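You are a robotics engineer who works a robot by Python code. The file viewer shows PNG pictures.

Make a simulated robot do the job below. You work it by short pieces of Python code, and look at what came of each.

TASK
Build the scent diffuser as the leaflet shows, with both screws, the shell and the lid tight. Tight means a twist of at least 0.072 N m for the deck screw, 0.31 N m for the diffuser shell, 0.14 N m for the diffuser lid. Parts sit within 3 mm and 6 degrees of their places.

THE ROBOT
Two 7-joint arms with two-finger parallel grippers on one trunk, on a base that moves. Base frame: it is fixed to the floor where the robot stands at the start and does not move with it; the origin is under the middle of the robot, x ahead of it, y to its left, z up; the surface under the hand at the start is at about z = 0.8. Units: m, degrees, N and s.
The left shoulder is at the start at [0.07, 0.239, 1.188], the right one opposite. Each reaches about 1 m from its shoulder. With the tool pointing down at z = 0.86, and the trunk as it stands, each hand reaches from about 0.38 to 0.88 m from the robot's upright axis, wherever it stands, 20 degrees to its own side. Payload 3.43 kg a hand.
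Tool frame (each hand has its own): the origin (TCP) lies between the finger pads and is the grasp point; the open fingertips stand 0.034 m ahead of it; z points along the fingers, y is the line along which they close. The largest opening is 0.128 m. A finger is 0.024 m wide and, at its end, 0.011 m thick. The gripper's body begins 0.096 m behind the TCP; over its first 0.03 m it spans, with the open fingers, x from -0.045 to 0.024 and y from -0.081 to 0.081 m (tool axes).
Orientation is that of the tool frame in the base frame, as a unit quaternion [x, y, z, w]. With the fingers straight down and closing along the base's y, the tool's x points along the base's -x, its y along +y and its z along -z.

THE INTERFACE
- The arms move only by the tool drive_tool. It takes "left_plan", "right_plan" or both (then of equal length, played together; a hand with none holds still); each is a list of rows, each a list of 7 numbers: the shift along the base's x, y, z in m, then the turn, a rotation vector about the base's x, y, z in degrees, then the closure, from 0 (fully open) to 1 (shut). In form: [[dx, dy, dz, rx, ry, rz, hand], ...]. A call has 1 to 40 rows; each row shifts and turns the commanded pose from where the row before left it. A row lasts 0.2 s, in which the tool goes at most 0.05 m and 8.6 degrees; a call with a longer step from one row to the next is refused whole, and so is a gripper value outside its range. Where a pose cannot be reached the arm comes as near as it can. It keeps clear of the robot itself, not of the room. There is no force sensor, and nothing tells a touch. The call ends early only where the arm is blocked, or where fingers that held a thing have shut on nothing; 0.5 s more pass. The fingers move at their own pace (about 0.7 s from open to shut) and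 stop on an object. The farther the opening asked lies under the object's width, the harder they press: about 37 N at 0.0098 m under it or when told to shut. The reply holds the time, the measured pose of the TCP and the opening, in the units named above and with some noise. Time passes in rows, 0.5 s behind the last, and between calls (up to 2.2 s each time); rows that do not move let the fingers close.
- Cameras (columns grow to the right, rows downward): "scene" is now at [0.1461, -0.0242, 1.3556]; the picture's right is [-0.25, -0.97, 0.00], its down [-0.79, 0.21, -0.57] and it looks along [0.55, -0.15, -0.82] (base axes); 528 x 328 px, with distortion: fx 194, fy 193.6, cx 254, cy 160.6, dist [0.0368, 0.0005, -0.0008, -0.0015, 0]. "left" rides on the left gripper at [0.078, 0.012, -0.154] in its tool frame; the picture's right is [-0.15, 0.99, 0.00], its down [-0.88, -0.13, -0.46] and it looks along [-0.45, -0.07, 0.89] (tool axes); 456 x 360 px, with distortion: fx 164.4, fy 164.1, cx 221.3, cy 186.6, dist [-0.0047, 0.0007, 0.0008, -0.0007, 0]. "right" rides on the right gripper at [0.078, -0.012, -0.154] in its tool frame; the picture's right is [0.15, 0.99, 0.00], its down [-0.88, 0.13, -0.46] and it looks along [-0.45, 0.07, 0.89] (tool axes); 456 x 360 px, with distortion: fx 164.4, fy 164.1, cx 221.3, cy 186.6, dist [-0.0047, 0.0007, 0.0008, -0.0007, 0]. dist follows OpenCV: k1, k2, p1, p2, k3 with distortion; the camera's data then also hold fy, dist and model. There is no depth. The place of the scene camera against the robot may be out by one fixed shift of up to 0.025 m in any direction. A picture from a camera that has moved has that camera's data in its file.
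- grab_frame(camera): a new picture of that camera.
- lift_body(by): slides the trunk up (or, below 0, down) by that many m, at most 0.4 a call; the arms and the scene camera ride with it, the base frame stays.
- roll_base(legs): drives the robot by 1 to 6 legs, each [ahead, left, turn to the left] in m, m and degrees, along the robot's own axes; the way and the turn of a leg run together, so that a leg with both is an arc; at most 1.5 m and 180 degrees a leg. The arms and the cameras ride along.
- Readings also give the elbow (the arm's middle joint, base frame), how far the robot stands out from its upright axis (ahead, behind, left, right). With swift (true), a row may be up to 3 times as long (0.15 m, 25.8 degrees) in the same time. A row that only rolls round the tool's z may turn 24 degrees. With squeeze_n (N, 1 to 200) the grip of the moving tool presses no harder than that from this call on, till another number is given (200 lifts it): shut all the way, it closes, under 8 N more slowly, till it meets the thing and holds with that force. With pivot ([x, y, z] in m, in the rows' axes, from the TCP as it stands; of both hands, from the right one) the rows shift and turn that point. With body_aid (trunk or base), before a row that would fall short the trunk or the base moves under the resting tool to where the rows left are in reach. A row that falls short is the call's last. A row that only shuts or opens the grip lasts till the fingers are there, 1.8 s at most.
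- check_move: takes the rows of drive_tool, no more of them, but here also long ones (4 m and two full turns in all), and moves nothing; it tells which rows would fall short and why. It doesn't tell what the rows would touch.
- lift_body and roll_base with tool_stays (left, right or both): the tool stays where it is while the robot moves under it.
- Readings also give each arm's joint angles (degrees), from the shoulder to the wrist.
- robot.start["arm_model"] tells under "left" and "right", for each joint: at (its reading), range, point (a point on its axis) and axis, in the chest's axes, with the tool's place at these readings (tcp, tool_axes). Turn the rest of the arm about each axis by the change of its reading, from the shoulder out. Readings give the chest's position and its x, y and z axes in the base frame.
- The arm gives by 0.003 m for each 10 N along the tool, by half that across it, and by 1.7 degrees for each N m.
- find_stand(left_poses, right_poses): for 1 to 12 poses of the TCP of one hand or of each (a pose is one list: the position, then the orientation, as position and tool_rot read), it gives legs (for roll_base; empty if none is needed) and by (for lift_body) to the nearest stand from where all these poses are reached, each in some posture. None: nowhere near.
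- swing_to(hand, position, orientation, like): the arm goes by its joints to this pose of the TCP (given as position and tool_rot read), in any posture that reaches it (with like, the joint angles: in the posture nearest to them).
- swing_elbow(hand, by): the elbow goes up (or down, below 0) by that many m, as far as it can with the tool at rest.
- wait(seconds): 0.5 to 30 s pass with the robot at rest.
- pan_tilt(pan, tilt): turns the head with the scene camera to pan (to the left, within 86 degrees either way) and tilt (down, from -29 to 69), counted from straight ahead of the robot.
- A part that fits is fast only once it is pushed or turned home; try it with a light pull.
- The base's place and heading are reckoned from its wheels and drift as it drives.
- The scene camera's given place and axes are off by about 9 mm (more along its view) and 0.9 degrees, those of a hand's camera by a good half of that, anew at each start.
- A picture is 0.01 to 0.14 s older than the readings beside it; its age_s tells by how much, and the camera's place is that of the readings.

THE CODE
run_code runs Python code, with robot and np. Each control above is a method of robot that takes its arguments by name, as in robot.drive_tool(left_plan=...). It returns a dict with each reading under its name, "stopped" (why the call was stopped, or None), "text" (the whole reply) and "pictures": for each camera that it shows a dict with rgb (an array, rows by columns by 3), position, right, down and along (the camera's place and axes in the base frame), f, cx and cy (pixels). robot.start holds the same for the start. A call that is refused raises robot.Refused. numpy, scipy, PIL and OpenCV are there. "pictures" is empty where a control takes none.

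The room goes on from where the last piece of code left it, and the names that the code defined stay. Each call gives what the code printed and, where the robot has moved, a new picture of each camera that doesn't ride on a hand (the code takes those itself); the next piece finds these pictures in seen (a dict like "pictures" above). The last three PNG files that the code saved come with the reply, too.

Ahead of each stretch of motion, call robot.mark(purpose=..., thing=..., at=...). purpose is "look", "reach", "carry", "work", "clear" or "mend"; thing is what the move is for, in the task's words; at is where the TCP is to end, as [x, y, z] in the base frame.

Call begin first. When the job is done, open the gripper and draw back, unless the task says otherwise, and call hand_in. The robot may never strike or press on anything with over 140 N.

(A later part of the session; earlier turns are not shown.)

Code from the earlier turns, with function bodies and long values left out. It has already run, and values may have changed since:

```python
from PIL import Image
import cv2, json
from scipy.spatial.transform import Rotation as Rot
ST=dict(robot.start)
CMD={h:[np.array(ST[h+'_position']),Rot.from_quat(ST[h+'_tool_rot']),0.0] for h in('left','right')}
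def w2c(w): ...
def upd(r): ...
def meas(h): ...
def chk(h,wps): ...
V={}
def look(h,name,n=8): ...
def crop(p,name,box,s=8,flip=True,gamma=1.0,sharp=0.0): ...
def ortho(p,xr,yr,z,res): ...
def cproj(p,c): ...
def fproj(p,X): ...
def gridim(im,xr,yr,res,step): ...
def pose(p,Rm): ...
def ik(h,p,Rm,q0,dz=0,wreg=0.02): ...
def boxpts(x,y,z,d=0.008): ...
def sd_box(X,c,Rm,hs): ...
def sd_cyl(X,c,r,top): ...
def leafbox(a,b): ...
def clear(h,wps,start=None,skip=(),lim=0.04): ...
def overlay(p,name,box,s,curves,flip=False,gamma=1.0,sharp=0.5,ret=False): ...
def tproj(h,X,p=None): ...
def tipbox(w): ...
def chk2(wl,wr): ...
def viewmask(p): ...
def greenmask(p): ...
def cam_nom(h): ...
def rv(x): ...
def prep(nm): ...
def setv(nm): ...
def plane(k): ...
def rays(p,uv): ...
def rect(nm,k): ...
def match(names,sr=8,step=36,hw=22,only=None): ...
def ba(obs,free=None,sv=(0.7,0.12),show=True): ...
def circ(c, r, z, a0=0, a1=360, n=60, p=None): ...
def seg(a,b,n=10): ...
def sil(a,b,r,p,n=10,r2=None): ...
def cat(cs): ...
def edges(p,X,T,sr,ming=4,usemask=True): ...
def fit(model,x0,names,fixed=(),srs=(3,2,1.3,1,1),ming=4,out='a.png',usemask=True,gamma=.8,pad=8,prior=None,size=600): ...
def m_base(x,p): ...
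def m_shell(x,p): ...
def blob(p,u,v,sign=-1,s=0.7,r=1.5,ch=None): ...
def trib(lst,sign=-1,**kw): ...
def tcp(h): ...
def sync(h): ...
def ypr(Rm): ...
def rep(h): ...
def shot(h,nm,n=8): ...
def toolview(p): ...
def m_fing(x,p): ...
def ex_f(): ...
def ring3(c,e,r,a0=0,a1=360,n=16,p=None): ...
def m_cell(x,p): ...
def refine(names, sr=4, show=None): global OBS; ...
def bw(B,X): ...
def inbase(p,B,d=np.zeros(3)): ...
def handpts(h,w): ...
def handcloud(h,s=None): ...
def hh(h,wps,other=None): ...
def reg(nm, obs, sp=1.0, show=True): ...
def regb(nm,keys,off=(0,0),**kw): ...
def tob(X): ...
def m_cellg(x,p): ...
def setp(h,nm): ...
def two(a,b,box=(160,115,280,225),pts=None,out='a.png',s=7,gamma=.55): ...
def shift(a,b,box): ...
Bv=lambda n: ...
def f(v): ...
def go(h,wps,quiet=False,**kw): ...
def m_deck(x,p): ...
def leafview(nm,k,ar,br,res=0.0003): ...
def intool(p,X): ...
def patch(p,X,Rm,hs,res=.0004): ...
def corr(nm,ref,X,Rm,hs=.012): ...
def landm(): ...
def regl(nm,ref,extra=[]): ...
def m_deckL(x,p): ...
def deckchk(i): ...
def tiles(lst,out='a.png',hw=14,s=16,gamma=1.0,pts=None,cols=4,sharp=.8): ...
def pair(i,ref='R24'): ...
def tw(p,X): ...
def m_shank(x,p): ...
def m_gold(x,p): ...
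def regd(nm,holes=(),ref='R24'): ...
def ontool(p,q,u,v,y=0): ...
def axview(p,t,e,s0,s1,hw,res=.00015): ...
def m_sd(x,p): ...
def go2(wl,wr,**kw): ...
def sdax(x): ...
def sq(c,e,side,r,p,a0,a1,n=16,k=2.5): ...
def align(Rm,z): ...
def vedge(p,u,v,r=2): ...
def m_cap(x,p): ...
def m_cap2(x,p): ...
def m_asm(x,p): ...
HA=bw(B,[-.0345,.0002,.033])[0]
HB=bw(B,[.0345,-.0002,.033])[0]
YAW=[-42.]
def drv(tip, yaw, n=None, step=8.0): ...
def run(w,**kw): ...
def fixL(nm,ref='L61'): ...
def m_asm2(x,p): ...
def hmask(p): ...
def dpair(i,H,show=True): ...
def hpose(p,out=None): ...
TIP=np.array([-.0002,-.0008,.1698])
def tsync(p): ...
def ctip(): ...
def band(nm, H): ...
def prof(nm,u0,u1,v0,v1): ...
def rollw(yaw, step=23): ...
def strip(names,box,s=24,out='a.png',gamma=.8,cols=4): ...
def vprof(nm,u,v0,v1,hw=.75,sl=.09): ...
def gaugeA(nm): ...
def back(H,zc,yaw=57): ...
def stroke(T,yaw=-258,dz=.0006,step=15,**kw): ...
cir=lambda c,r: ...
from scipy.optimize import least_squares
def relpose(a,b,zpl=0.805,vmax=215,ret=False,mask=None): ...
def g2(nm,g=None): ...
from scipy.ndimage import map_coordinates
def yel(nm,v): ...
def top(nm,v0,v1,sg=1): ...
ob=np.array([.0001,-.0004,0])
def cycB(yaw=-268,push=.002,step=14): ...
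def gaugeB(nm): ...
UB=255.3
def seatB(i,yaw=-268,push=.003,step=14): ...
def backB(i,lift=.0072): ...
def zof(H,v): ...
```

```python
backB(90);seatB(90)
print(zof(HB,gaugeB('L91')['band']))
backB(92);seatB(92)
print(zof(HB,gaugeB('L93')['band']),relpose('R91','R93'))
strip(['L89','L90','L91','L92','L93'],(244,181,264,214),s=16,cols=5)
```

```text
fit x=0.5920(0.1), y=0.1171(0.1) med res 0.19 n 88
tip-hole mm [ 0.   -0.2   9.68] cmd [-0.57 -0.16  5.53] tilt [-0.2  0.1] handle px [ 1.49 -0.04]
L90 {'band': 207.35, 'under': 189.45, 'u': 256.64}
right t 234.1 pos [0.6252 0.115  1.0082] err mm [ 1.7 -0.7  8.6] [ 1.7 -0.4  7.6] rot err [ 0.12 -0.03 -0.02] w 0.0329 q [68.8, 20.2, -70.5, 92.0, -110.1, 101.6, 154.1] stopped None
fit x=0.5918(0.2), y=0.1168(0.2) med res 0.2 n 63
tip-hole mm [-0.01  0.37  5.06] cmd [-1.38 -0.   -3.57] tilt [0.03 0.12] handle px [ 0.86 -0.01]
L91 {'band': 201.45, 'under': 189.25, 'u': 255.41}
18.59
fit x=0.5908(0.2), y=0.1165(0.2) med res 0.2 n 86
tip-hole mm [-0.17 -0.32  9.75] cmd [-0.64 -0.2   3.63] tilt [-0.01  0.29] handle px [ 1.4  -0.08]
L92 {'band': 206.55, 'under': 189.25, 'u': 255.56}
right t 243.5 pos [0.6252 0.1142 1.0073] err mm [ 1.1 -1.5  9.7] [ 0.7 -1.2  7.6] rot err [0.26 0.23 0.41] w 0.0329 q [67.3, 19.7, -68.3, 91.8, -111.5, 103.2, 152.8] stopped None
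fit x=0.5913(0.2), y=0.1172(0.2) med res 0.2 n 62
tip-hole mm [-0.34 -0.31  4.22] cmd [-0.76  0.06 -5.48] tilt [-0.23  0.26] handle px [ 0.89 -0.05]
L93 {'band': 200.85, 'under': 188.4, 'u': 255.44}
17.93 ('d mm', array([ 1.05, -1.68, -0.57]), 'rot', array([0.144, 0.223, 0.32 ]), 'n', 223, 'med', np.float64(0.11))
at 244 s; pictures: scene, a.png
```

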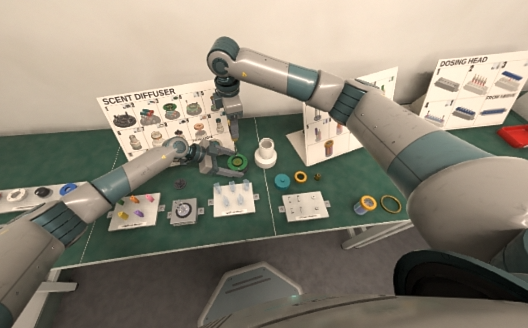

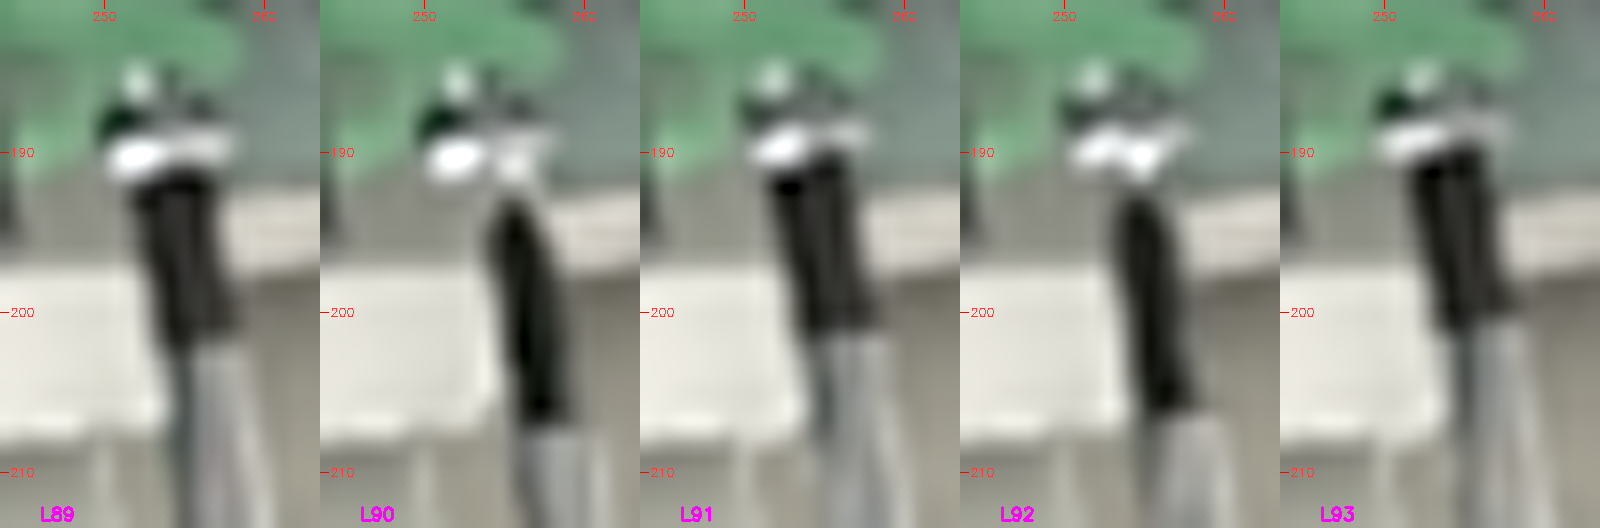

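```python
y=YAW[0];T=ctip()+[0,0,.0077];T[:2]=.5*T[:2]+.5*(HB+ob)[:2]
run(drv(T+[0,0,.0005],y,n=2))
shot('right','R93b');print(relpose('R93','R93b'),relpose('R91','R93b'))
run(rollw(52)+drv(T,52,n=1))
dpair(94,HB,show=False);g2('L94',gaugeB);print(relpose('R92','R94'),relpose('R90','R92'))
strip(['L90','L92','L93','L94'],(244,181,264,214),s=16,cols=5)
```

```text
right t 244.5 pos [0.6245 0.1125 1.0112] err mm [-0.1 -3.   5.4] [ 1.  -1.8  5.6] rot err [0.09 0.29 0.32] w 0.0329 q [67.8, 19.7, -68.0, 91.9, -110.9, 103.9, 153.1] stopped None
('d mm', array([-2.02, -2.05,  8.67]), 'rot', array([ 0.029, -0.411, -0.183]), 'n', 209, 'med', np.float64(0.2)) ('d mm', array([-0.42, -3.23,  7.77]), 'rot', array([ 0.099, -0.066,  0.193]), 'n', 223, 'med', np.float64(0.18))
right t 248.0 pos [0.6249 0.1147 1.0117] err mm [ 0.3 -1.4  6.3] [-0.1 -0.8  5.4] rot err [ 0.09  0.07 -0.03] w 0.0329 q [83.2, 22.2, -91.7, 92.0, -96.6, 85.9, -161.9] stopped None
fit x=0.5912(0.2), y=0.1164(0.1) med res 0.2 n 85
tip-hole mm [-0.05 -0.12  8.56] cmd [-0.33 -0.17  2.22] tilt [-0.07  0.09] handle px [ 1.33 -0.07]
L94 {'band': 205.55, 'under': 188.35, 'u': 256.05}
('d mm', array([ 0.55,  1.11, -0.84]), 'rot', array([-0.252,  0.097, -0.033]), 'n', 160, 'med', np.float64(0.08)) ('d mm', array([-1.09, -0.57, -0.99]), 'rot', array([ 0.157, -0.219,  0.057]), 'n', 156, 'med', np.float64(0.06))
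at 248 s; pictures: scene, a.png
```

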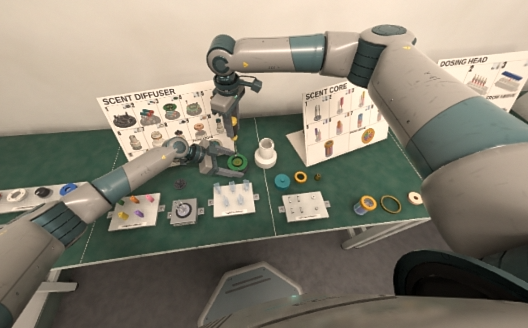

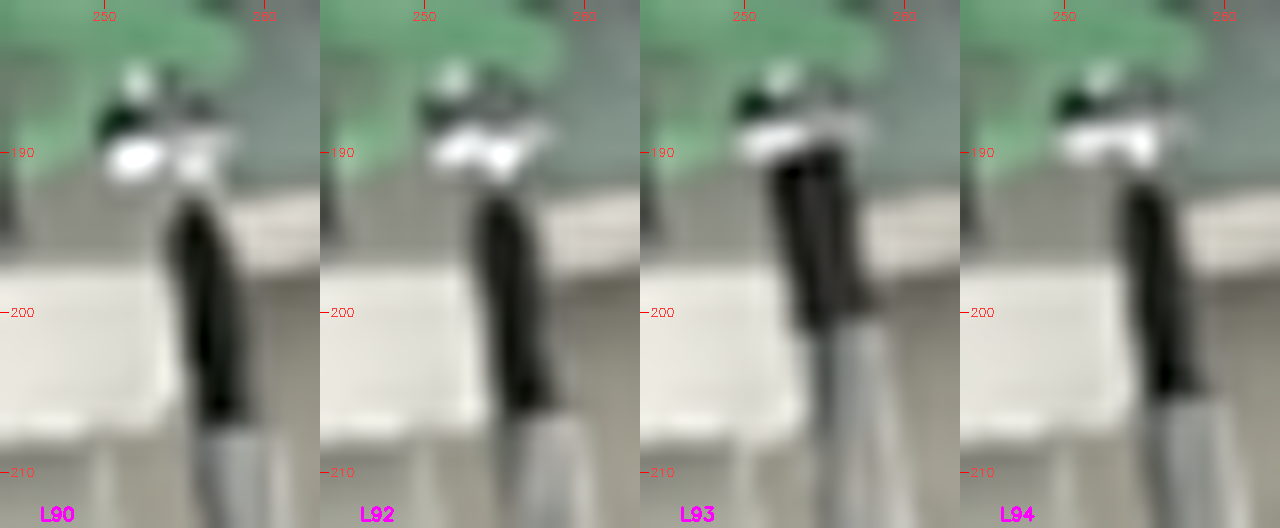

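```python
seatB(94,yaw=-150,step=12)
print(zof(HB,gaugeB('L95')['band']))
strip(['L92','L93','L94','L95'],(244,181,264,214),s=16,cols=5)
```

```text
right t 252.4 pos [0.6265 0.1143 1.0068] err mm [ 1.1 -0.9  9.9] [ 1.2 -0.1  9.1] rot err [0.23 0.25 0.37] w 0.0328 q [75.8, 21.8, -81.2, 91.6, -103.1, 93.4, 37.8] stopped None
fit x=0.5921(0.2), y=0.1179(0.2) med res 0.1 n 43
tip-hole mm [-1.17 -0.7   3.68] cmd [-0.77 -0.08 -6.23] tilt [-0.25  0.23] handle px [0.61 0.67]
L95 {'band': 200.45, 'under': 188.2, 'u': 255.78}
17.49
at 252 s; pictures: scene, a.png
```

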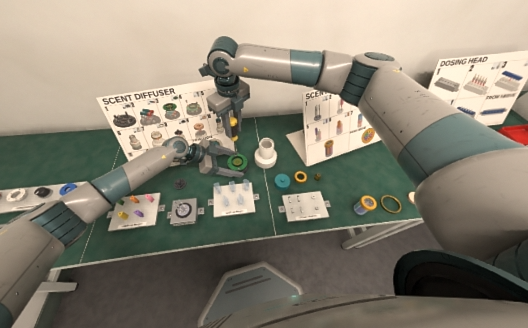

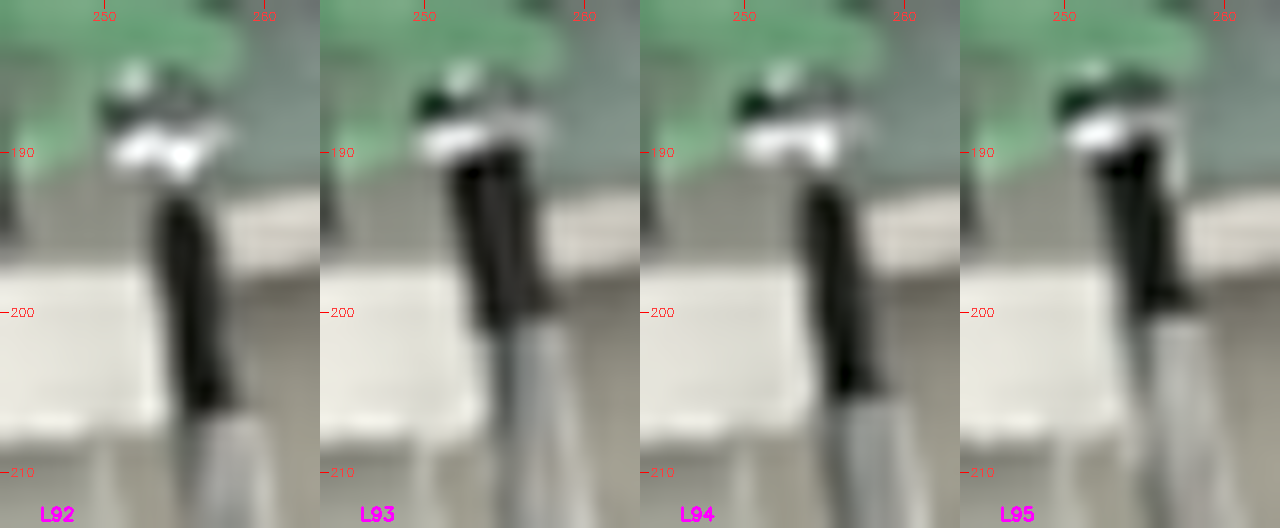

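```python
run(drv(ctip()-[0,0,.0003],-268,step=12))
dpair(96,HB,show=False);g2('L96',gaugeB);print(zof(HB,gaugeB('L96')['band']),relpose('R93','R96'))
strip(['L93','L94','L95','L96'],(244,181,264,214),s=16,cols=5)
```

```text
right t 254.9 pos [0.6245 0.1151 1.0053] err mm [ 0.4 -0.5  8.7] [-0.3 -1.7  9.4] rot err [0.18 0.11 0.35] w 0.0328 q [68.8, 20.3, -70.6, 91.9, -110.0, 101.5, 153.8] stopped None
fit x=0.5914(0.2), y=0.1176(0.1) med res 0.19 n 64
tip-hole mm [-0.75 -0.06  2.17] cmd [-0.77 -0.08 -6.53] tilt [-0.11  0.18] handle px [ 0.92 -0.11]
L96 {'band': 200.45, 'under': 187.9, 'u': 255.32}
17.49 ('d mm', array([-0.52,  0.44, -1.41]), 'rot', array([-0.105, -0.028, -0.073]), 'n', 209, 'med', np.float64(0.09))
at 255 s; pictures: scene, a.png
```

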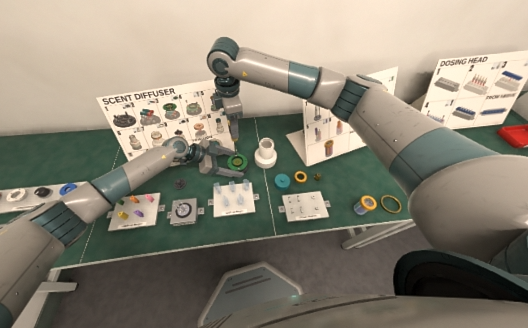

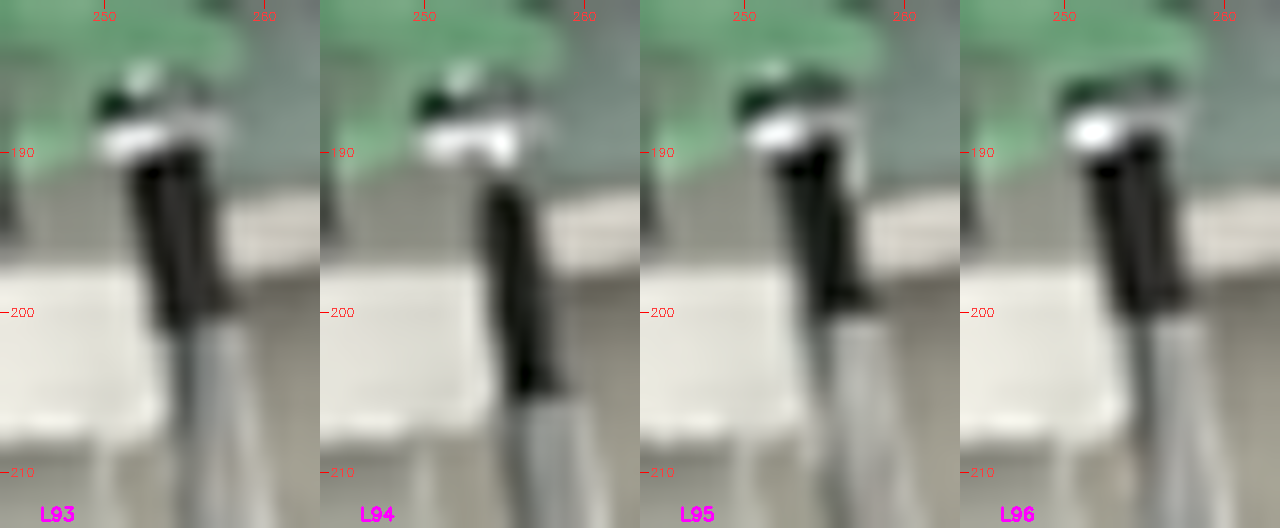

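```python
def lag(): return float(np.degrees((tcp('right')[1]*CMD['right'][1].inv()).as_rotvec())[2])
backB(97,lift=.0077);seatB(97,yaw=-18,step=10)
i=99;names=['L96','L98']
while lag()<.6 and YAW[0]>-260:
    run(drv(ctip()-[0,0,.0001],YAW[0]-50,step=8.5));dpair(i,HB,show=False);g2('L%d'%i,gaugeB);names.append('L%d'%i);i+=1
print(YAW,i)
strip(names,(244,181,264,206),s=16,cols=4)
```

```text
fit x=0.5917(0.2), y=0.1158(0.2) med res 0.2 n 86
tip-hole mm [-0.12 -0.18  8.48] cmd [-0.33 -0.24  1.17] tilt [-0.15 -0.02] handle px [ 1.27 -0.09]
L97 {'band': 205.6, 'under': 187.85, 'u': 255.99}
right t 261.2 pos [0.6254 0.1149 1.0067] err mm [ 0.4 -1.7 11.1] [-0.1 -0.9  8.9] rot err [0.69 0.04 0.71] w 0.0328 q [80.2, 22.4, -88.0, 91.7, -98.9, 87.9, -93.5] stopped None
fit x=0.5913(0.2), y=0.1168(0.2) med res 0.22 n 95
tip-hole mm [-0.39  0.93  3.61] cmd [-0.72 -0.09 -7.5 ] tilt [-0.04  0.69] handle px [ 0.25 -0.19]
L98 {'band': 200.3, 'under': 187.85, 'u': 255.3}
[-18] 99
at 261 s; pictures: scene, a.png
```

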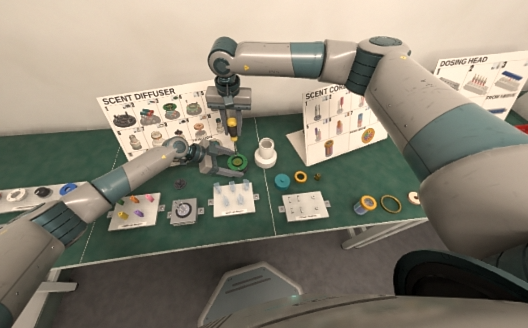

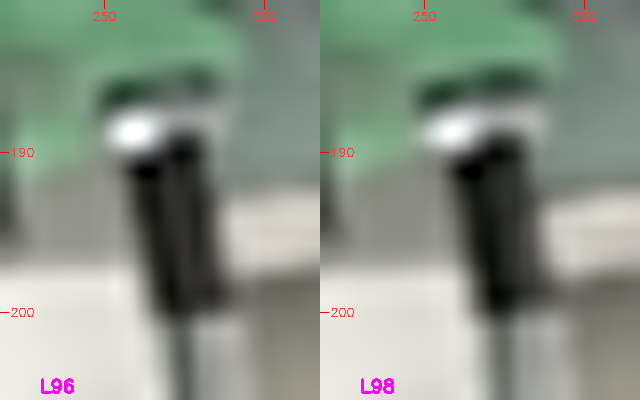

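```python
run(drv(ctip(),-43,step=6.5));dpair(99,HB,show=False);g2('L99',gaugeB)
strip(['L95','L96','L98','L99'],(244,181,264,206),s=16,cols=4)
strip(['R96','R97','R98','R99'],(198,138,242,218),s=8,cols=5,out='b.png')
for nm in ['L82','L84','L85','L86','L95','L96','L97','L98','L99']: print(nm,'bg',shift('L81',nm,(320,105,430,200))[0],shift('L81',nm,(10,140,140,230))[0],'base',shift('L81',nm,(195,160,250,195))[0])
```

```text
right t 262.4 pos [0.6257 0.1152 1.0053] err mm [ 0.3 -1.4  9.7] [-0.2 -0.6 10.1] rot err [ 0.29 -0.23  0.42] w 0.0328 q [79.4, 22.2, -86.8, 91.8, -100.1, 89.0, -68.1] stopped None
fit x=0.5913(0.1), y=0.1168(0.1) med res 0.19 n 96
tip-hole mm [0.39 0.16 2.24] cmd [-0.72 -0.09 -7.5 ] tilt [0.23 0.29] handle px [-0.49  0.03]
L99 {'band': 200.2, 'under': 187.8, 'u': 255.54}
L82 bg [-0.05  0.09] [0.06 0.02] base [ 0.02 -0.01]
L84 bg [-0.03 -0.01] [0.02 0.07] base [-0.01 -0.03]
L85 bg [-0.09 -0.15] [0.1  0.17] base [ 0.01 -0.03]
L86 bg [-0.18 -0.15] [0.06 0.04] base [ 0.1  -0.05]
L95 bg [ 0.24 -0.24] [0.29 0.03] base [ 0.04 -0.03]
L96 bg [ 0.31 -0.25] [0.31 0.05] base [ 0.06 -0.  ]
L97 bg [ 0.23 -0.27] [0.27 0.02] base [ 0.03 -0.01]
L98 bg [ 0.3 -0.3] [ 0.29 -0.02] base [ 0.04 -0.04]
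L99 bg [ 0.31 -0.31] [ 0.3  -0.03] base [ 0.05 -0.04]
at 262 s; pictures: scene, a.png, b.png
```

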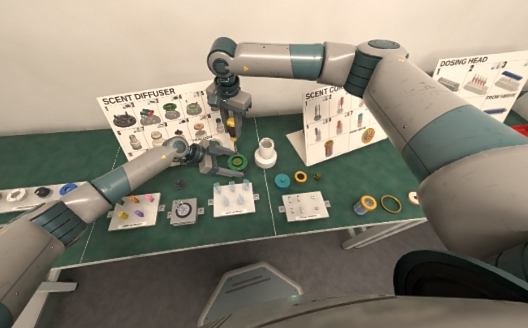

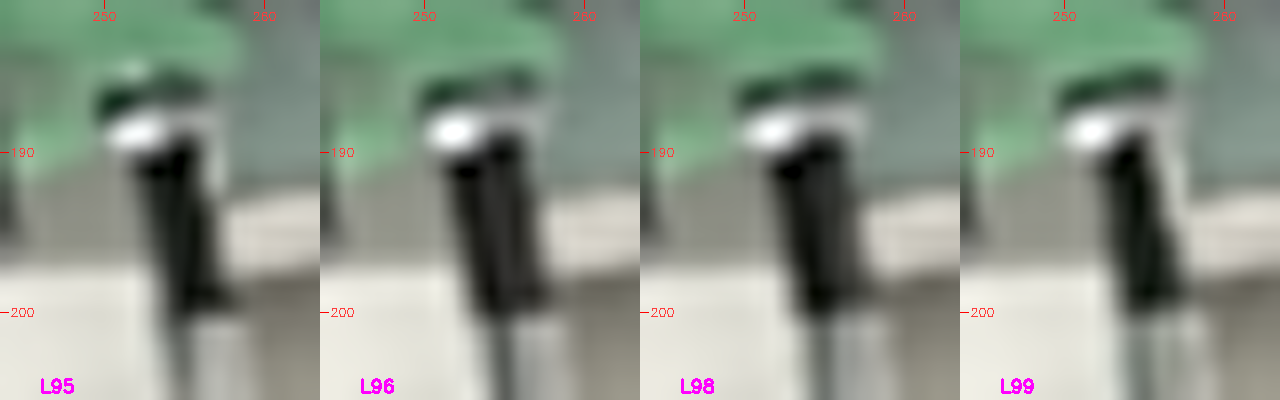

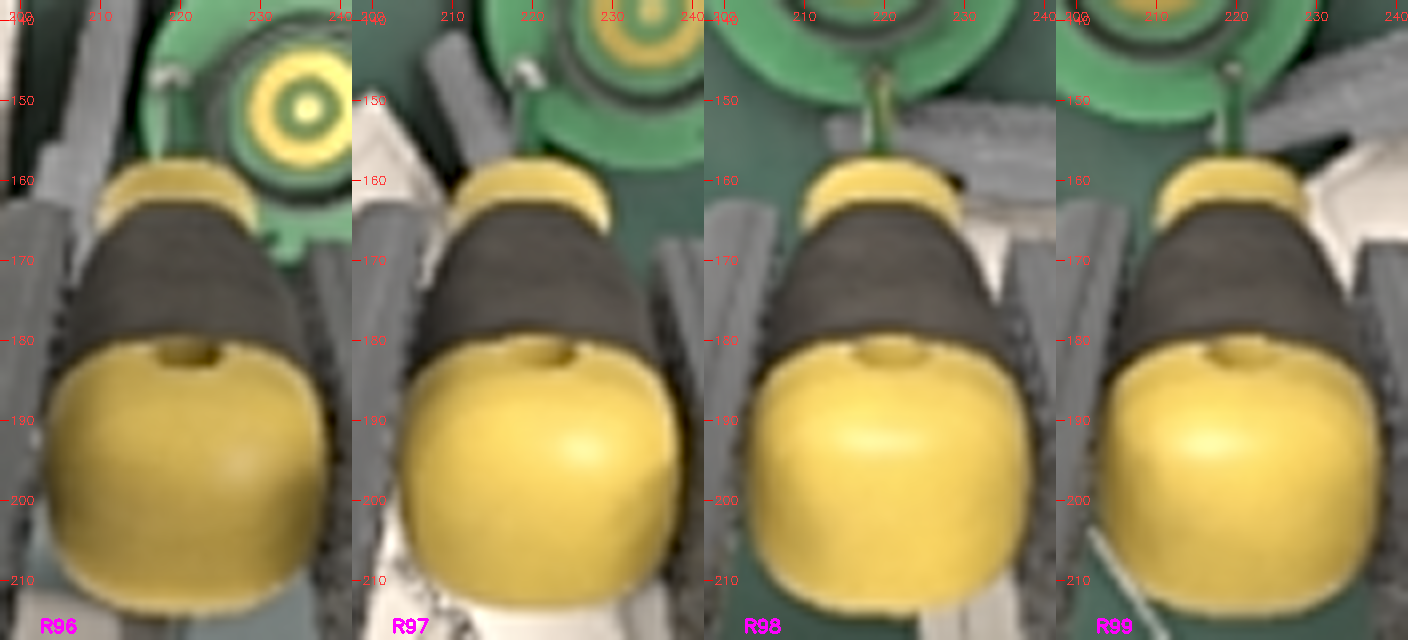

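```python
YW={64:52,65:52,66:-38,67:-255,68:55,69:-125,70:-258,71:57,72:-258,73:57,74:7,75:-43,76:-150,77:-258,78:57,79:-150,80:-258,81:57,82:-43,83:-43,84:-83,85:-150,86:52,87:-268,88:52,89:-268,90:52,91:-268,92:52,93:-268,'93b':-268,94:52,95:-150,96:-268,97:52,98:-18,99:-43}
OX=np.arange(.27,.80,.002);OY=np.arange(-.25,.50,.002)
def ortho(nm,z=.803):
    p=V[nm];P=np.stack(list(np.meshgrid(OX,OY))+[np.full((len(OY),len(OX)),z)],-1).reshape(-1,3);uv=fproj(p,P).astype(np.float32).reshape(len(OY),len(OX),2)
    g=np.log(p['flt'].mean(2).astype(np.float32)+10);m=np.zeros(g.shape,np.uint8);m[3:222,3:-3]=1;m[150:,150:295]=0
    im=cv2.remap(g,uv[...,0],uv[...,1],cv2.INTER_CUBIC);mm=cv2.remap(m,uv[...,0],uv[...,1],cv2.INTER_NEAREST)*(((P-p['position'])@p['along']).reshape(im.shape)>.1)
    im=cv2.GaussianBlur(im,(0,0),.8)-cv2.GaussianBlur(im,(0,0),4);return np.clip(128+im*130,0,255).astype(np.uint8),cv2.erode(mm.astype(np.uint8),np.ones((13,13),np.uint8))
ims=[ortho('R%s'%k) for k in(64,75,76,77,98,96)]
Image.fromarray(np.hstack([a*(m>0) for a,m in ims])).save('a.png')
```

```text
at 262 s; pictures: a.png
```

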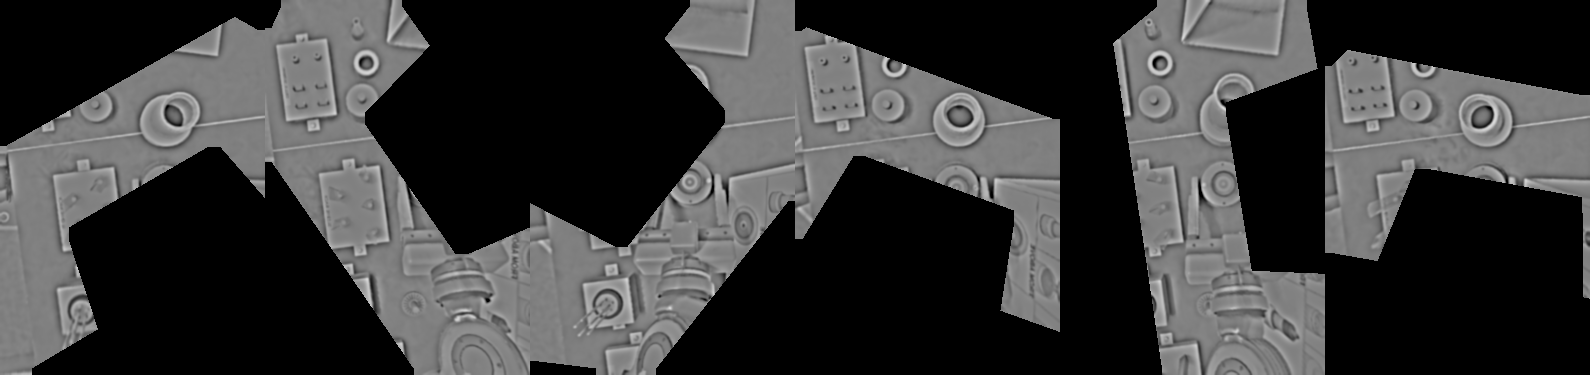

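```python
strip(['L79','L80','L81','L82','L83','L84','L85','L86','L87','L95','L97','L98','L99'],(186,191,198,201),s=20,cols=7)
strip(['L93','L94','L95','L96','L97','L98','L99'],(247,183,259,193),s=20,cols=7,out='b.png')
def relpose2(a,b):
    A,Bq=V[a],V[b];ia,ma=ortho(a);ib,mb=ortho(b)
    f=cv2.goodFeaturesToTrack(ia,400,.02,4,mask=(ma*mb).astype(np.uint8))[:,0]
    g,st,er=cv2.calcOpticalFlowPyrLK(ia,ib,f,None,winSize=(11,11),maxLevel=2,criteria=(3,50,1e-4));f2,st2,_=cv2.calcOpticalFlowPyrLK(ib,ia,g,None,winSize=(11,11),maxLevel=2,criteria=(3,50,1e-4))
    ok=(st[:,0]>0)&(np.linalg.norm(f2-f,axis=1)<.2)&(er[:,0]<np.percentile(er,80));f=f[ok];g=g[ok]
    W=lambda q:np.c_[OX[0]+q[:,0]*.002,OY[0]+q[:,1]*.002,np.full(len(q),.803)]
    da=W(f)-A['position'];db=W(g)-Bq['position'];da/=np.linalg.norm(da,axis=1)[:,None];db/=np.linalg.norm(db,axis=1)[:,None]
    def res(x):
        t=Bq['position']+x[:3]-A['position'];d=Rot.from_rotvec(x[3:]).apply(db);n=np.cross(t,da);n/=np.linalg.norm(n,axis=1)[:,None]
        return np.r_[(n*d).sum(1)*164,x[:3]/.0015*.1,x[3:]/np.radians(.3)*.1]
    s=least_squares(res,np.zeros(6),loss='cauchy',f_scale=.2,x_scale=1e-3);sd=np.sqrt(np.diag(np.linalg.inv(s.jac.T@s.jac)))*.15
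    Rr=Rot.from_rotvec(s.x[3:])*Rot.from_matrix(Bq['Rt'])*Rot.from_matrix(A['Rt']).inv()
    k=lambda n:YW[int(n[1:])]
    return a,b,'extra lag',round(float(np.degrees((Rr*Rot.from_euler('z',k(a)-k(b),degrees=True)).as_rotvec())[2]),3),'sd',round(float(np.degrees(sd[5])),3),len(f),round(float(np.median(np.abs(s.fun))),2)
for a,b in(('R75','R99'),('R82','R99'),('R66','R99'),('R98','R99'),('R74','R98'),('R66','R98'),('R76','R95'),('R85','R95'),('R77','R96'),('R77','R91'),('R83','R84'),('R69','R85'),('R69','R76'),('R97','R98')): print(relpose2(a,b))
```

```text
('R75', 'R99', 'extra lag', 0.464, 'sd', 0.101, 53, 0.06)
('R82', 'R99', 'extra lag', 0.488, 'sd', 0.104, 52, 0.06)
('R66', 'R99', 'extra lag', 0.347, 'sd', 0.126, 54, 0.08)
('R98', 'R99', 'extra lag', -0.252, 'sd', 0.029, 79, 0.08)
('R74', 'R98', 'extra lag', 0.567, 'sd', 0.116, 54, 0.08)
('R66', 'R98', 'extra lag', 1.03, 'sd', 0.13, 39, 0.07)
('R76', 'R95', 'extra lag', 0.43, 'sd', 0.121, 35, 0.11)
('R85', 'R95', 'extra lag', -0.4, 'sd', 0.145, 40, 0.14)
('R77', 'R96', 'extra lag', 0.541, 'sd', 0.042, 68, 0.08)
('R77', 'R91', 'extra lag', 0.16, 'sd', 0.041, 66, 0.08)
('R83', 'R84', 'extra lag', -0.013, 'sd', 0.044, 55, 0.07)
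('R69', 'R85', 'extra lag', 0.918, 'sd', 0.027, 80, 0.08)
('R69', 'R76', 'extra lag', 0.168, 'sd', 0.027, 79, 0.09)
('R97', 'R98', 'extra lag', 0.415, 'sd', 0.07, 22, 0.09)
at 262 s; pictures: a.png, b.png
```

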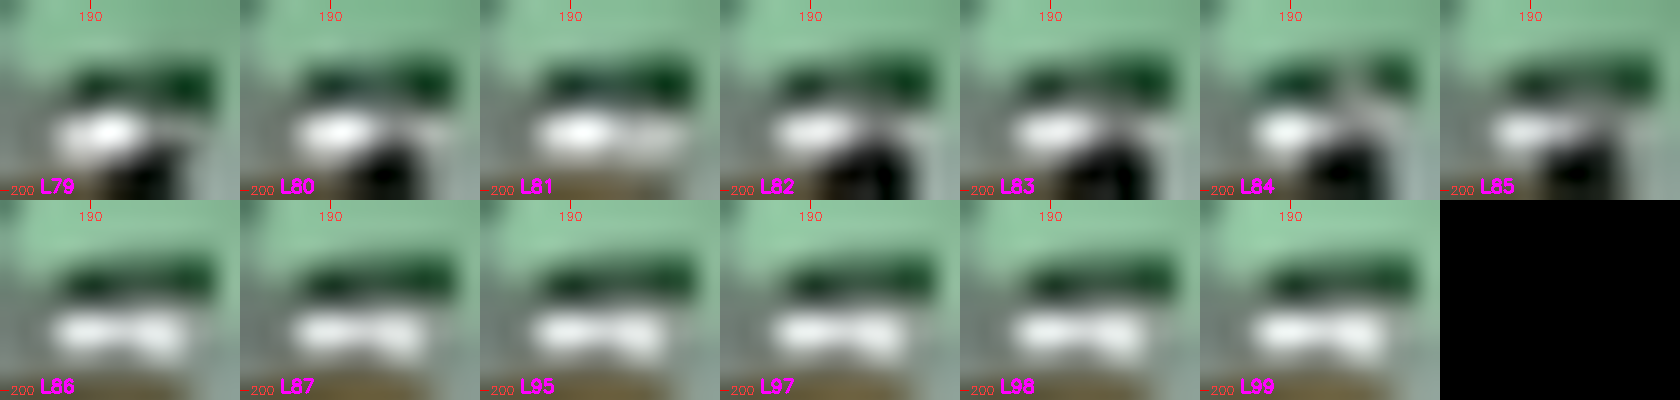

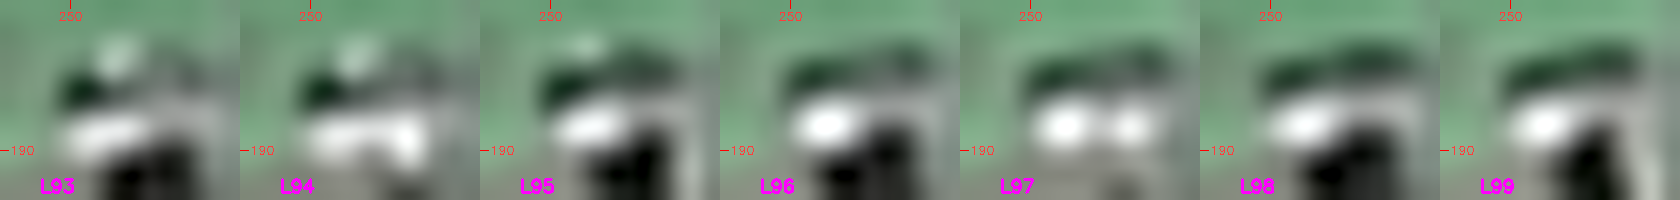

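```python
i=100;names=['L99']
for k in range(3):
    run(drv(ctip(),YAW[0]-30,step=7.5));dpair(i,HB,show=False);g2('L%d'%i,gaugeB);names.append('L%d'%i);YW[i]=YAW[0];i+=1
    if lag()>.85 or ST['right_width']>.0336: break
strip(names,(246,182,262,204),s=18,cols=7)
strip([n.replace('L','R') for n in names],(198,138,242,218),s=8,cols=5,out='b.png')
```

```text
right t 263.7 pos [0.6265 0.1133 1.0049] err mm [ 0.8 -3.   9.3] [ 1.  -0.7  9. ] rot err [0.29 0.   0.54] w 0.0328 q [78.2, 22.1, -84.9, 91.5, -100.9, 90.4, -38.8] stopped None
fit x=0.5909(0.2), y=0.1159(0.1) med res 0.19 n 83
tip-hole mm [ 0.54 -0.6   1.84] cmd [-0.72 -0.09 -7.5 ] tilt [-0.    0.29] handle px [ 0.63 -0.29]
L100 {'band': 200.2, 'under': 187.55, 'u': 255.81}
right t 264.9 pos [0.6262 0.1139 1.0058] err mm [ 0.4 -1.9 10.2] [ 0.6 -0.2  9. ] rot err [ 0.2  -0.05  0.67] w 0.0328 q [77.5, 22.0, -84.0, 91.6, -101.7, 91.3, -8.9] stopped None
fit x=0.5909(0.2), y=0.1170(0.2) med res 0.2 n 68
tip-hole mm [ 0.23 -0.87  2.72] cmd [-0.72 -0.09 -7.5 ] tilt [0.05 0.2 ] handle px [ 1.73 -0.18]
L101 {'band': 200.0, 'under': 187.55, 'u': 255.4}
right t 266.1 pos [0.6244 0.1138 1.0058] err mm [-1.3 -1.6 10.2] [-0.4 -0.6  9.1] rot err [ 0.17 -0.01  0.75] w 0.0328 q [76.1, 22.0, -81.8, 91.9, -103.1, 92.8, 20.8] stopped None
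fit x=0.5900(0.2), y=0.1171(0.2) med res 0.1 n 49
tip-hole mm [-0.67 -0.75  2.7 ] cmd [-0.72 -0.09 -7.5 ] tilt [0.01 0.17] handle px [1.89 0.96]
L102 {'band': 199.8, 'under': 187.55, 'u': 255.43}
at 266 s; pictures: scene, a.png, b.png
```

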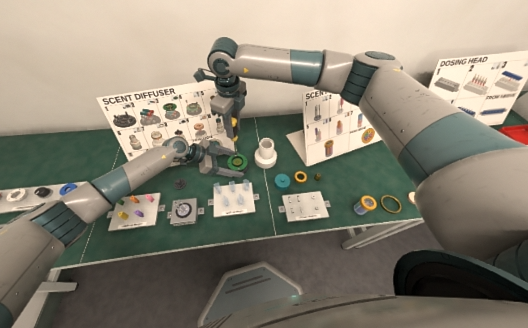

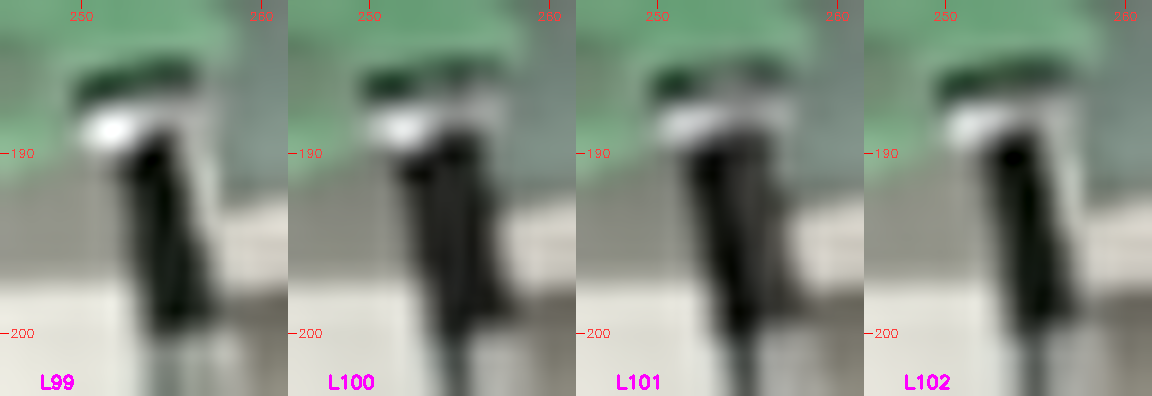

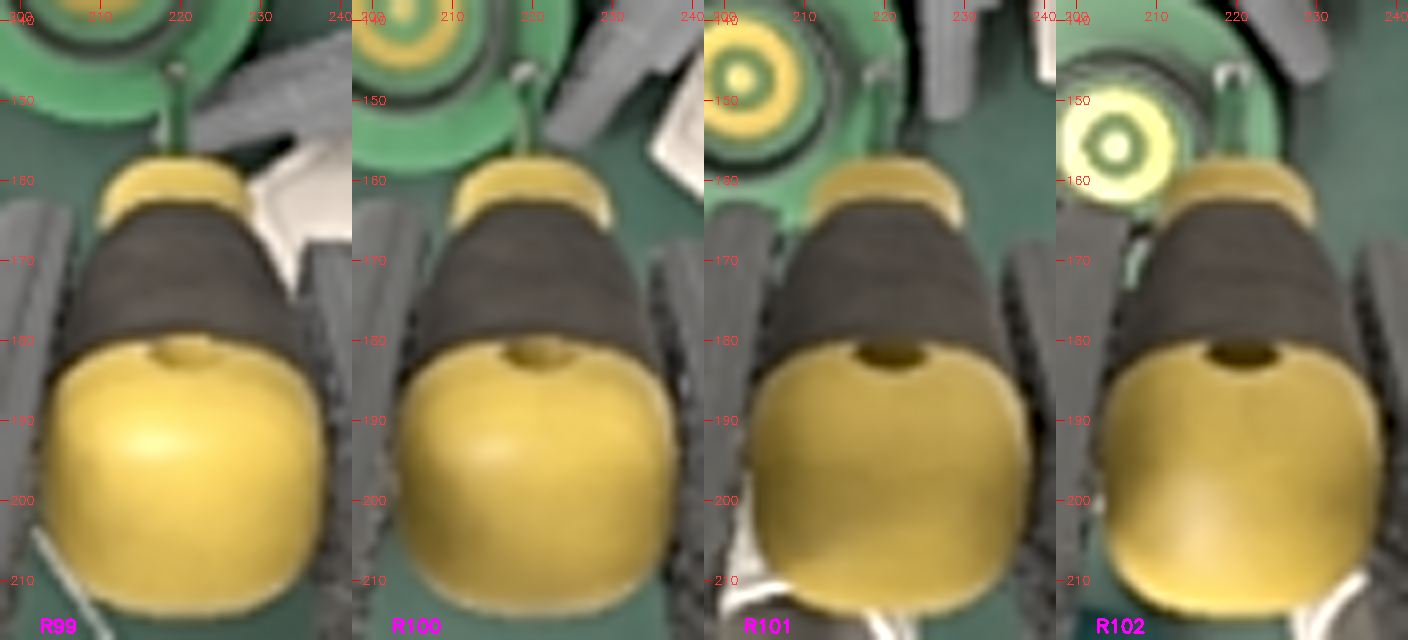

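```python
run(drv(ctip(),-150,step=6));dpair(103,HB,show=False);g2('L103',gaugeB);YW[103]=-150
for a,b in(('R99','R100'),('R100','R101'),('R101','R102'),('R102','R103'),('R85','R103')): print(relpose2(a,b))
print(relpose('R95','R103'))
print('hole shift',shift('R95','R103',(212,177,229,188)),shift('R79','R85',(212,177,229,188)),shift('R76','R79',(212,177,229,188)),shift('R76','R95',(212,177,229,188)))
strip(['L100','L101','L102','L103'],(246,182,262,204),s=18,cols=7)
```

```text
right t 267.1 pos [0.6256 0.1143 1.0053] err mm [ 0.  -0.9  9.7] [ 0.8  0.  10.6] rot err [ 0.44 -0.13  0.61] w 0.0328 q [75.1, 22.0, -80.4, 92.0, -103.8, 93.6, 37.5] stopped None
fit x=0.5922(0.2), y=0.1184(0.2) med res 0.1 n 44
tip-hole mm [-1.16 -0.53  2.2 ] cmd [-0.72 -0.09 -7.5 ] tilt [0.12 0.45] handle px [0.63 0.66]
L103 {'band': 199.75, 'under': 187.5, 'u': 255.61}
('R99', 'R100', 'extra lag', 0.133, 'sd', 0.039, 64, 0.07)
('R100', 'R101', 'extra lag', 0.173, 'sd', 0.041, 83, 0.1)
('R101', 'R102', 'extra lag', 0.016, 'sd', 0.033, 94, 0.14)
('R102', 'R103', 'extra lag', -0.151, 'sd', 0.029, 132, 0.1)
('R85', 'R103', 'extra lag', -0.146, 'sd', 0.115, 45, 0.14)
('d mm', array([-0.87, -0.79, -1.27]), 'rot', array([ 0.241, -0.185,  0.248]), 'n', 250, 'med', np.float64(0.13))
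hole shift (array([ 0.23, -0.04]), 0.999) (array([0.02, 0.11]), 0.998) (array([ 0.23, -0.14]), 0.997) (array([ 0.67, -0.16]), 0.986)
at 267 s; pictures: scene, a.png
```

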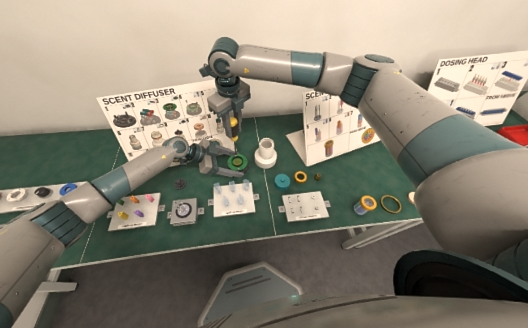

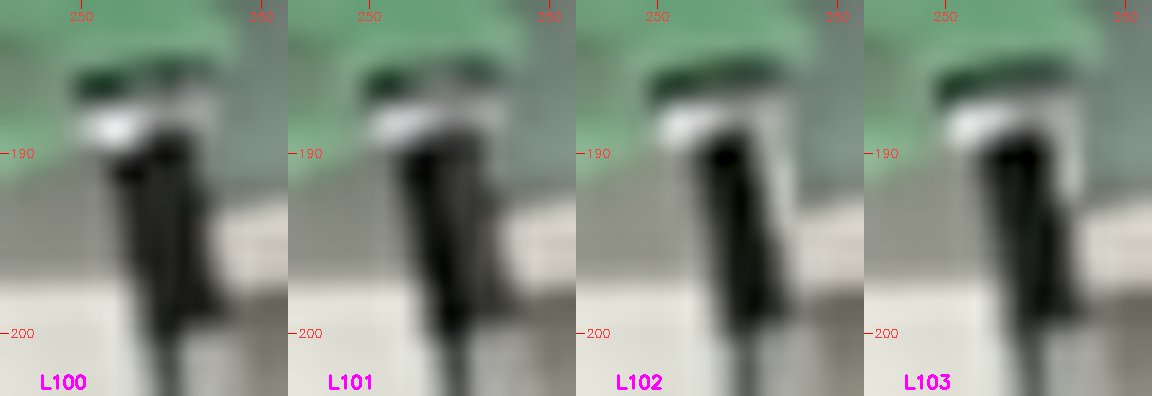

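```python
run(drv(ctip(),-172,step=6));dpair(104,HB,show=False);g2('L104',gaugeB);YW[104]=-172
if lag()<1.0 and ST['right_width']<.0336:
    run(drv(ctip(),-193,step=6));dpair(105,HB,show=False);g2('L105',gaugeB);YW[105]=-193
names=[n for n in['L101','L102','L103','L104','L105'] if n in V]
strip(names,(246,182,262,204),s=18,cols=7)
strip([n.replace('L','R') for n in names],(198,138,242,218),s=8,cols=5,out='b.png')
```

```text
right t 268.3 pos [0.6249 0.1147 1.0052] err mm [-0.4 -0.4  9.6] [-0.7  0.6 10.1] rot err [ 0.21 -0.21  0.61] w 0.0328 q [74.1, 21.6, -78.9, 92.1, -105.0, 95.2, 59.6] stopped None
fit x=0.5924(0.2), y=0.1179(0.2) med res 0.07 n 26
tip-hole mm [-1.59 -0.24  2.15] cmd [-0.72 -0.09 -7.5 ] tilt [0.21 0.21] handle px [1.72 0.84]
L104 {'band': 199.65, 'under': 187.5, 'u': 255.6}
right t 269.6 pos [0.6258 0.1147 1.0037] err mm [ 0.8 -0.4  8.1] [ 0.1  0.7 10.1] rot err [0.22 0.12 0.53] w 0.0328 q [72.9, 21.3, -77.0, 91.8, -106.0, 96.6, 80.1] stopped None
fit x=0.5930(0.2), y=0.1173(0.2) med res 0.09 n 32
tip-hole mm [-1.91  0.49  0.59] cmd [-0.72 -0.09 -7.5 ] tilt [-0.12  0.22] handle px [ 0.77 -0.06]
L105 {'band': 199.65, 'under': 187.45, 'u': 255.47}
at 270 s; pictures: scene, a.png, b.png
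```

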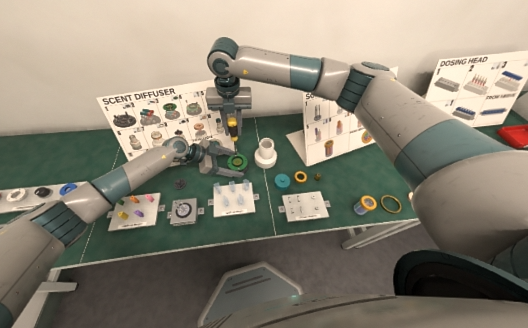

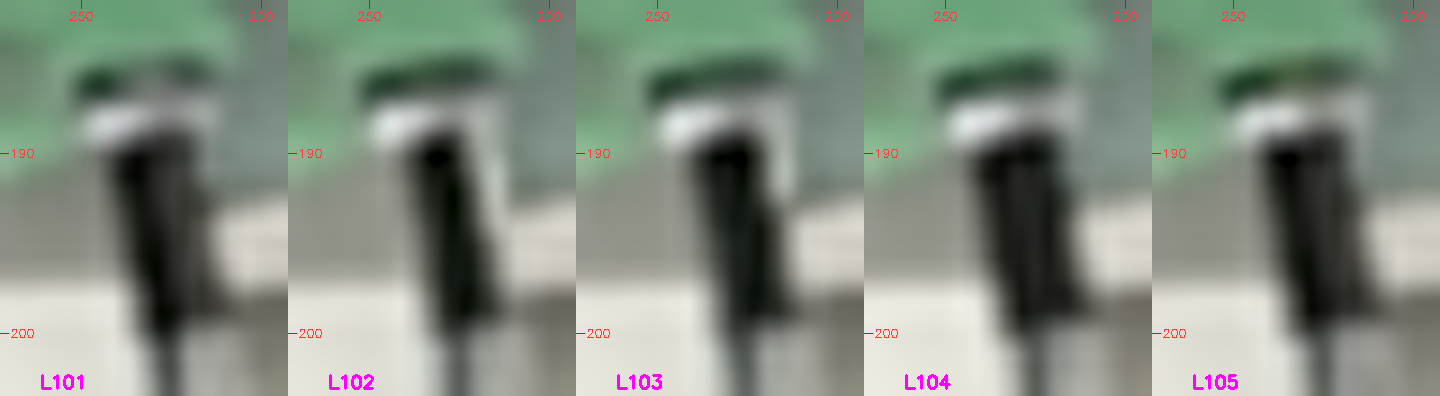

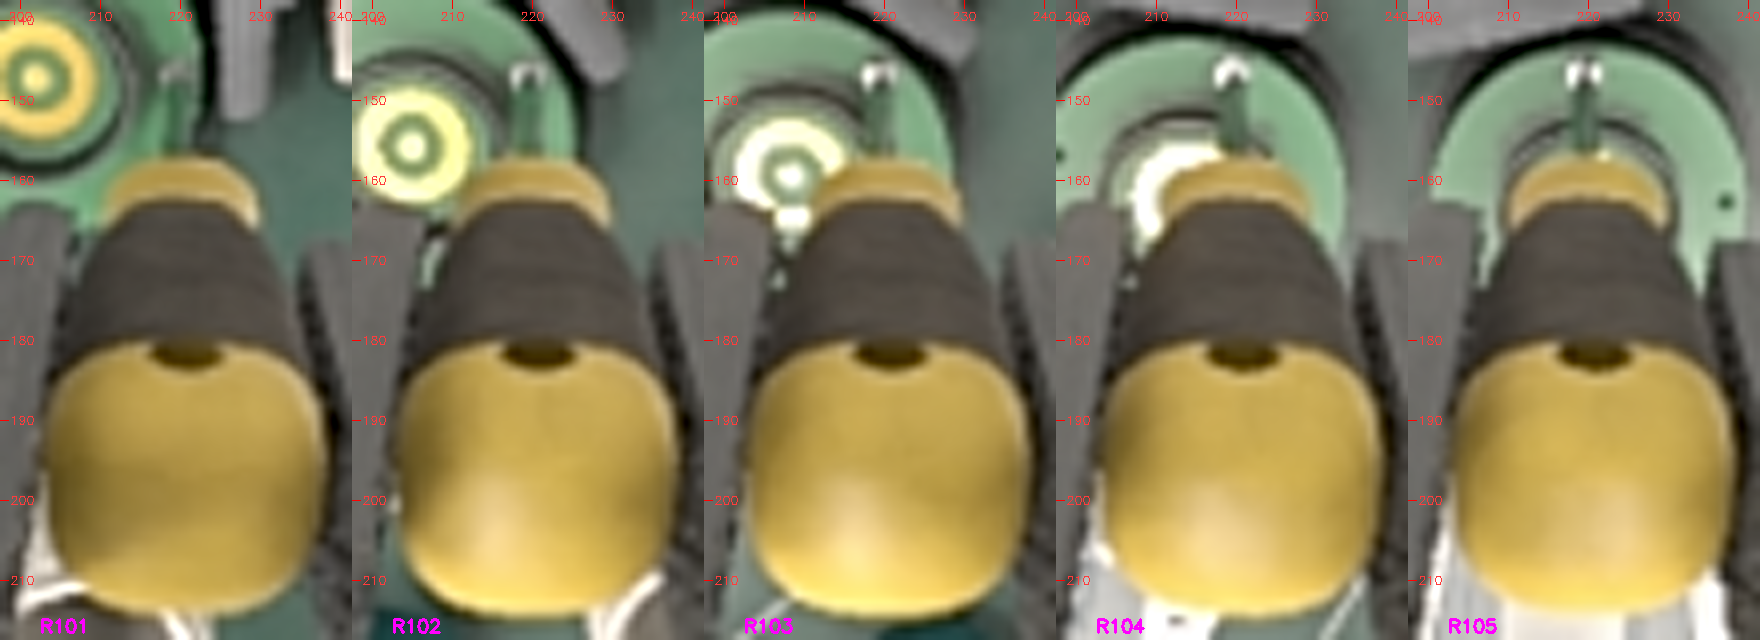

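```python
i=106;names=['L105']
for k in range(3):
    run(drv(ctip()-[0,0,.0001],YAW[0]-25,step=6.5));dpair(i,HB,show=False);g2('L%d'%i,gaugeB);names.append('L%d'%i);YW[i]=YAW[0];i+=1
    print('hole',shift('R103','R%d'%(i-1),(212,177,229,188)))
    if lag()>1 or ST['right_width']>.0336: break
strip(names,(246,182,262,204),s=18,cols=7)
strip([n.replace('L','R') for n in names],(198,138,242,218),s=8,cols=5,out='b.png')
```

```text
right t 271.0 pos [0.6239 0.1139 1.0039] err mm [-0.7 -1.2  8.4] [ 0.1  0.7 10.2] rot err [0.23 0.01 0.76] w 0.0328 q [71.4, 21.0, -74.7, 92.0, -107.5, 98.3, 104.4] stopped None
fit x=0.5914(0.2), y=0.1159(0.2) med res 0.1 n 36
tip-hole mm [-1.62  1.07  0.77] cmd [-0.72 -0.09 -7.6 ] tilt [-0.02  0.23] handle px [2.05 0.92]
L106 {'band': 199.65, 'under': 187.45, 'u': 255.29}
hole (array([0.02, 0.1 ]), 0.996)
right t 272.2 pos [0.6251 0.115  1.0052] err mm [ 0.8 -0.3  9.8] [ 0.1 -0.1 10.3] rot err [ 0.46 -0.12  1.15] w 0.0328 q [69.7, 20.8, -72.2, 92.2, -109.1, 100.0, 128.4] stopped None
fit x=0.5924(0.2), y=0.1173(0.1) med res 0.1 n 54
tip-hole mm [-0.65  1.25  2.13] cmd [-0.72 -0.09 -7.7 ] tilt [0.12 0.46] handle px [-0.41  0.64]
L107 {'band': 199.65, 'under': 187.45, 'u': 255.44}
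hole (array([0.11, 0.08]), 0.988)
at 272 s; pictures: scene, a.png, b.png
```

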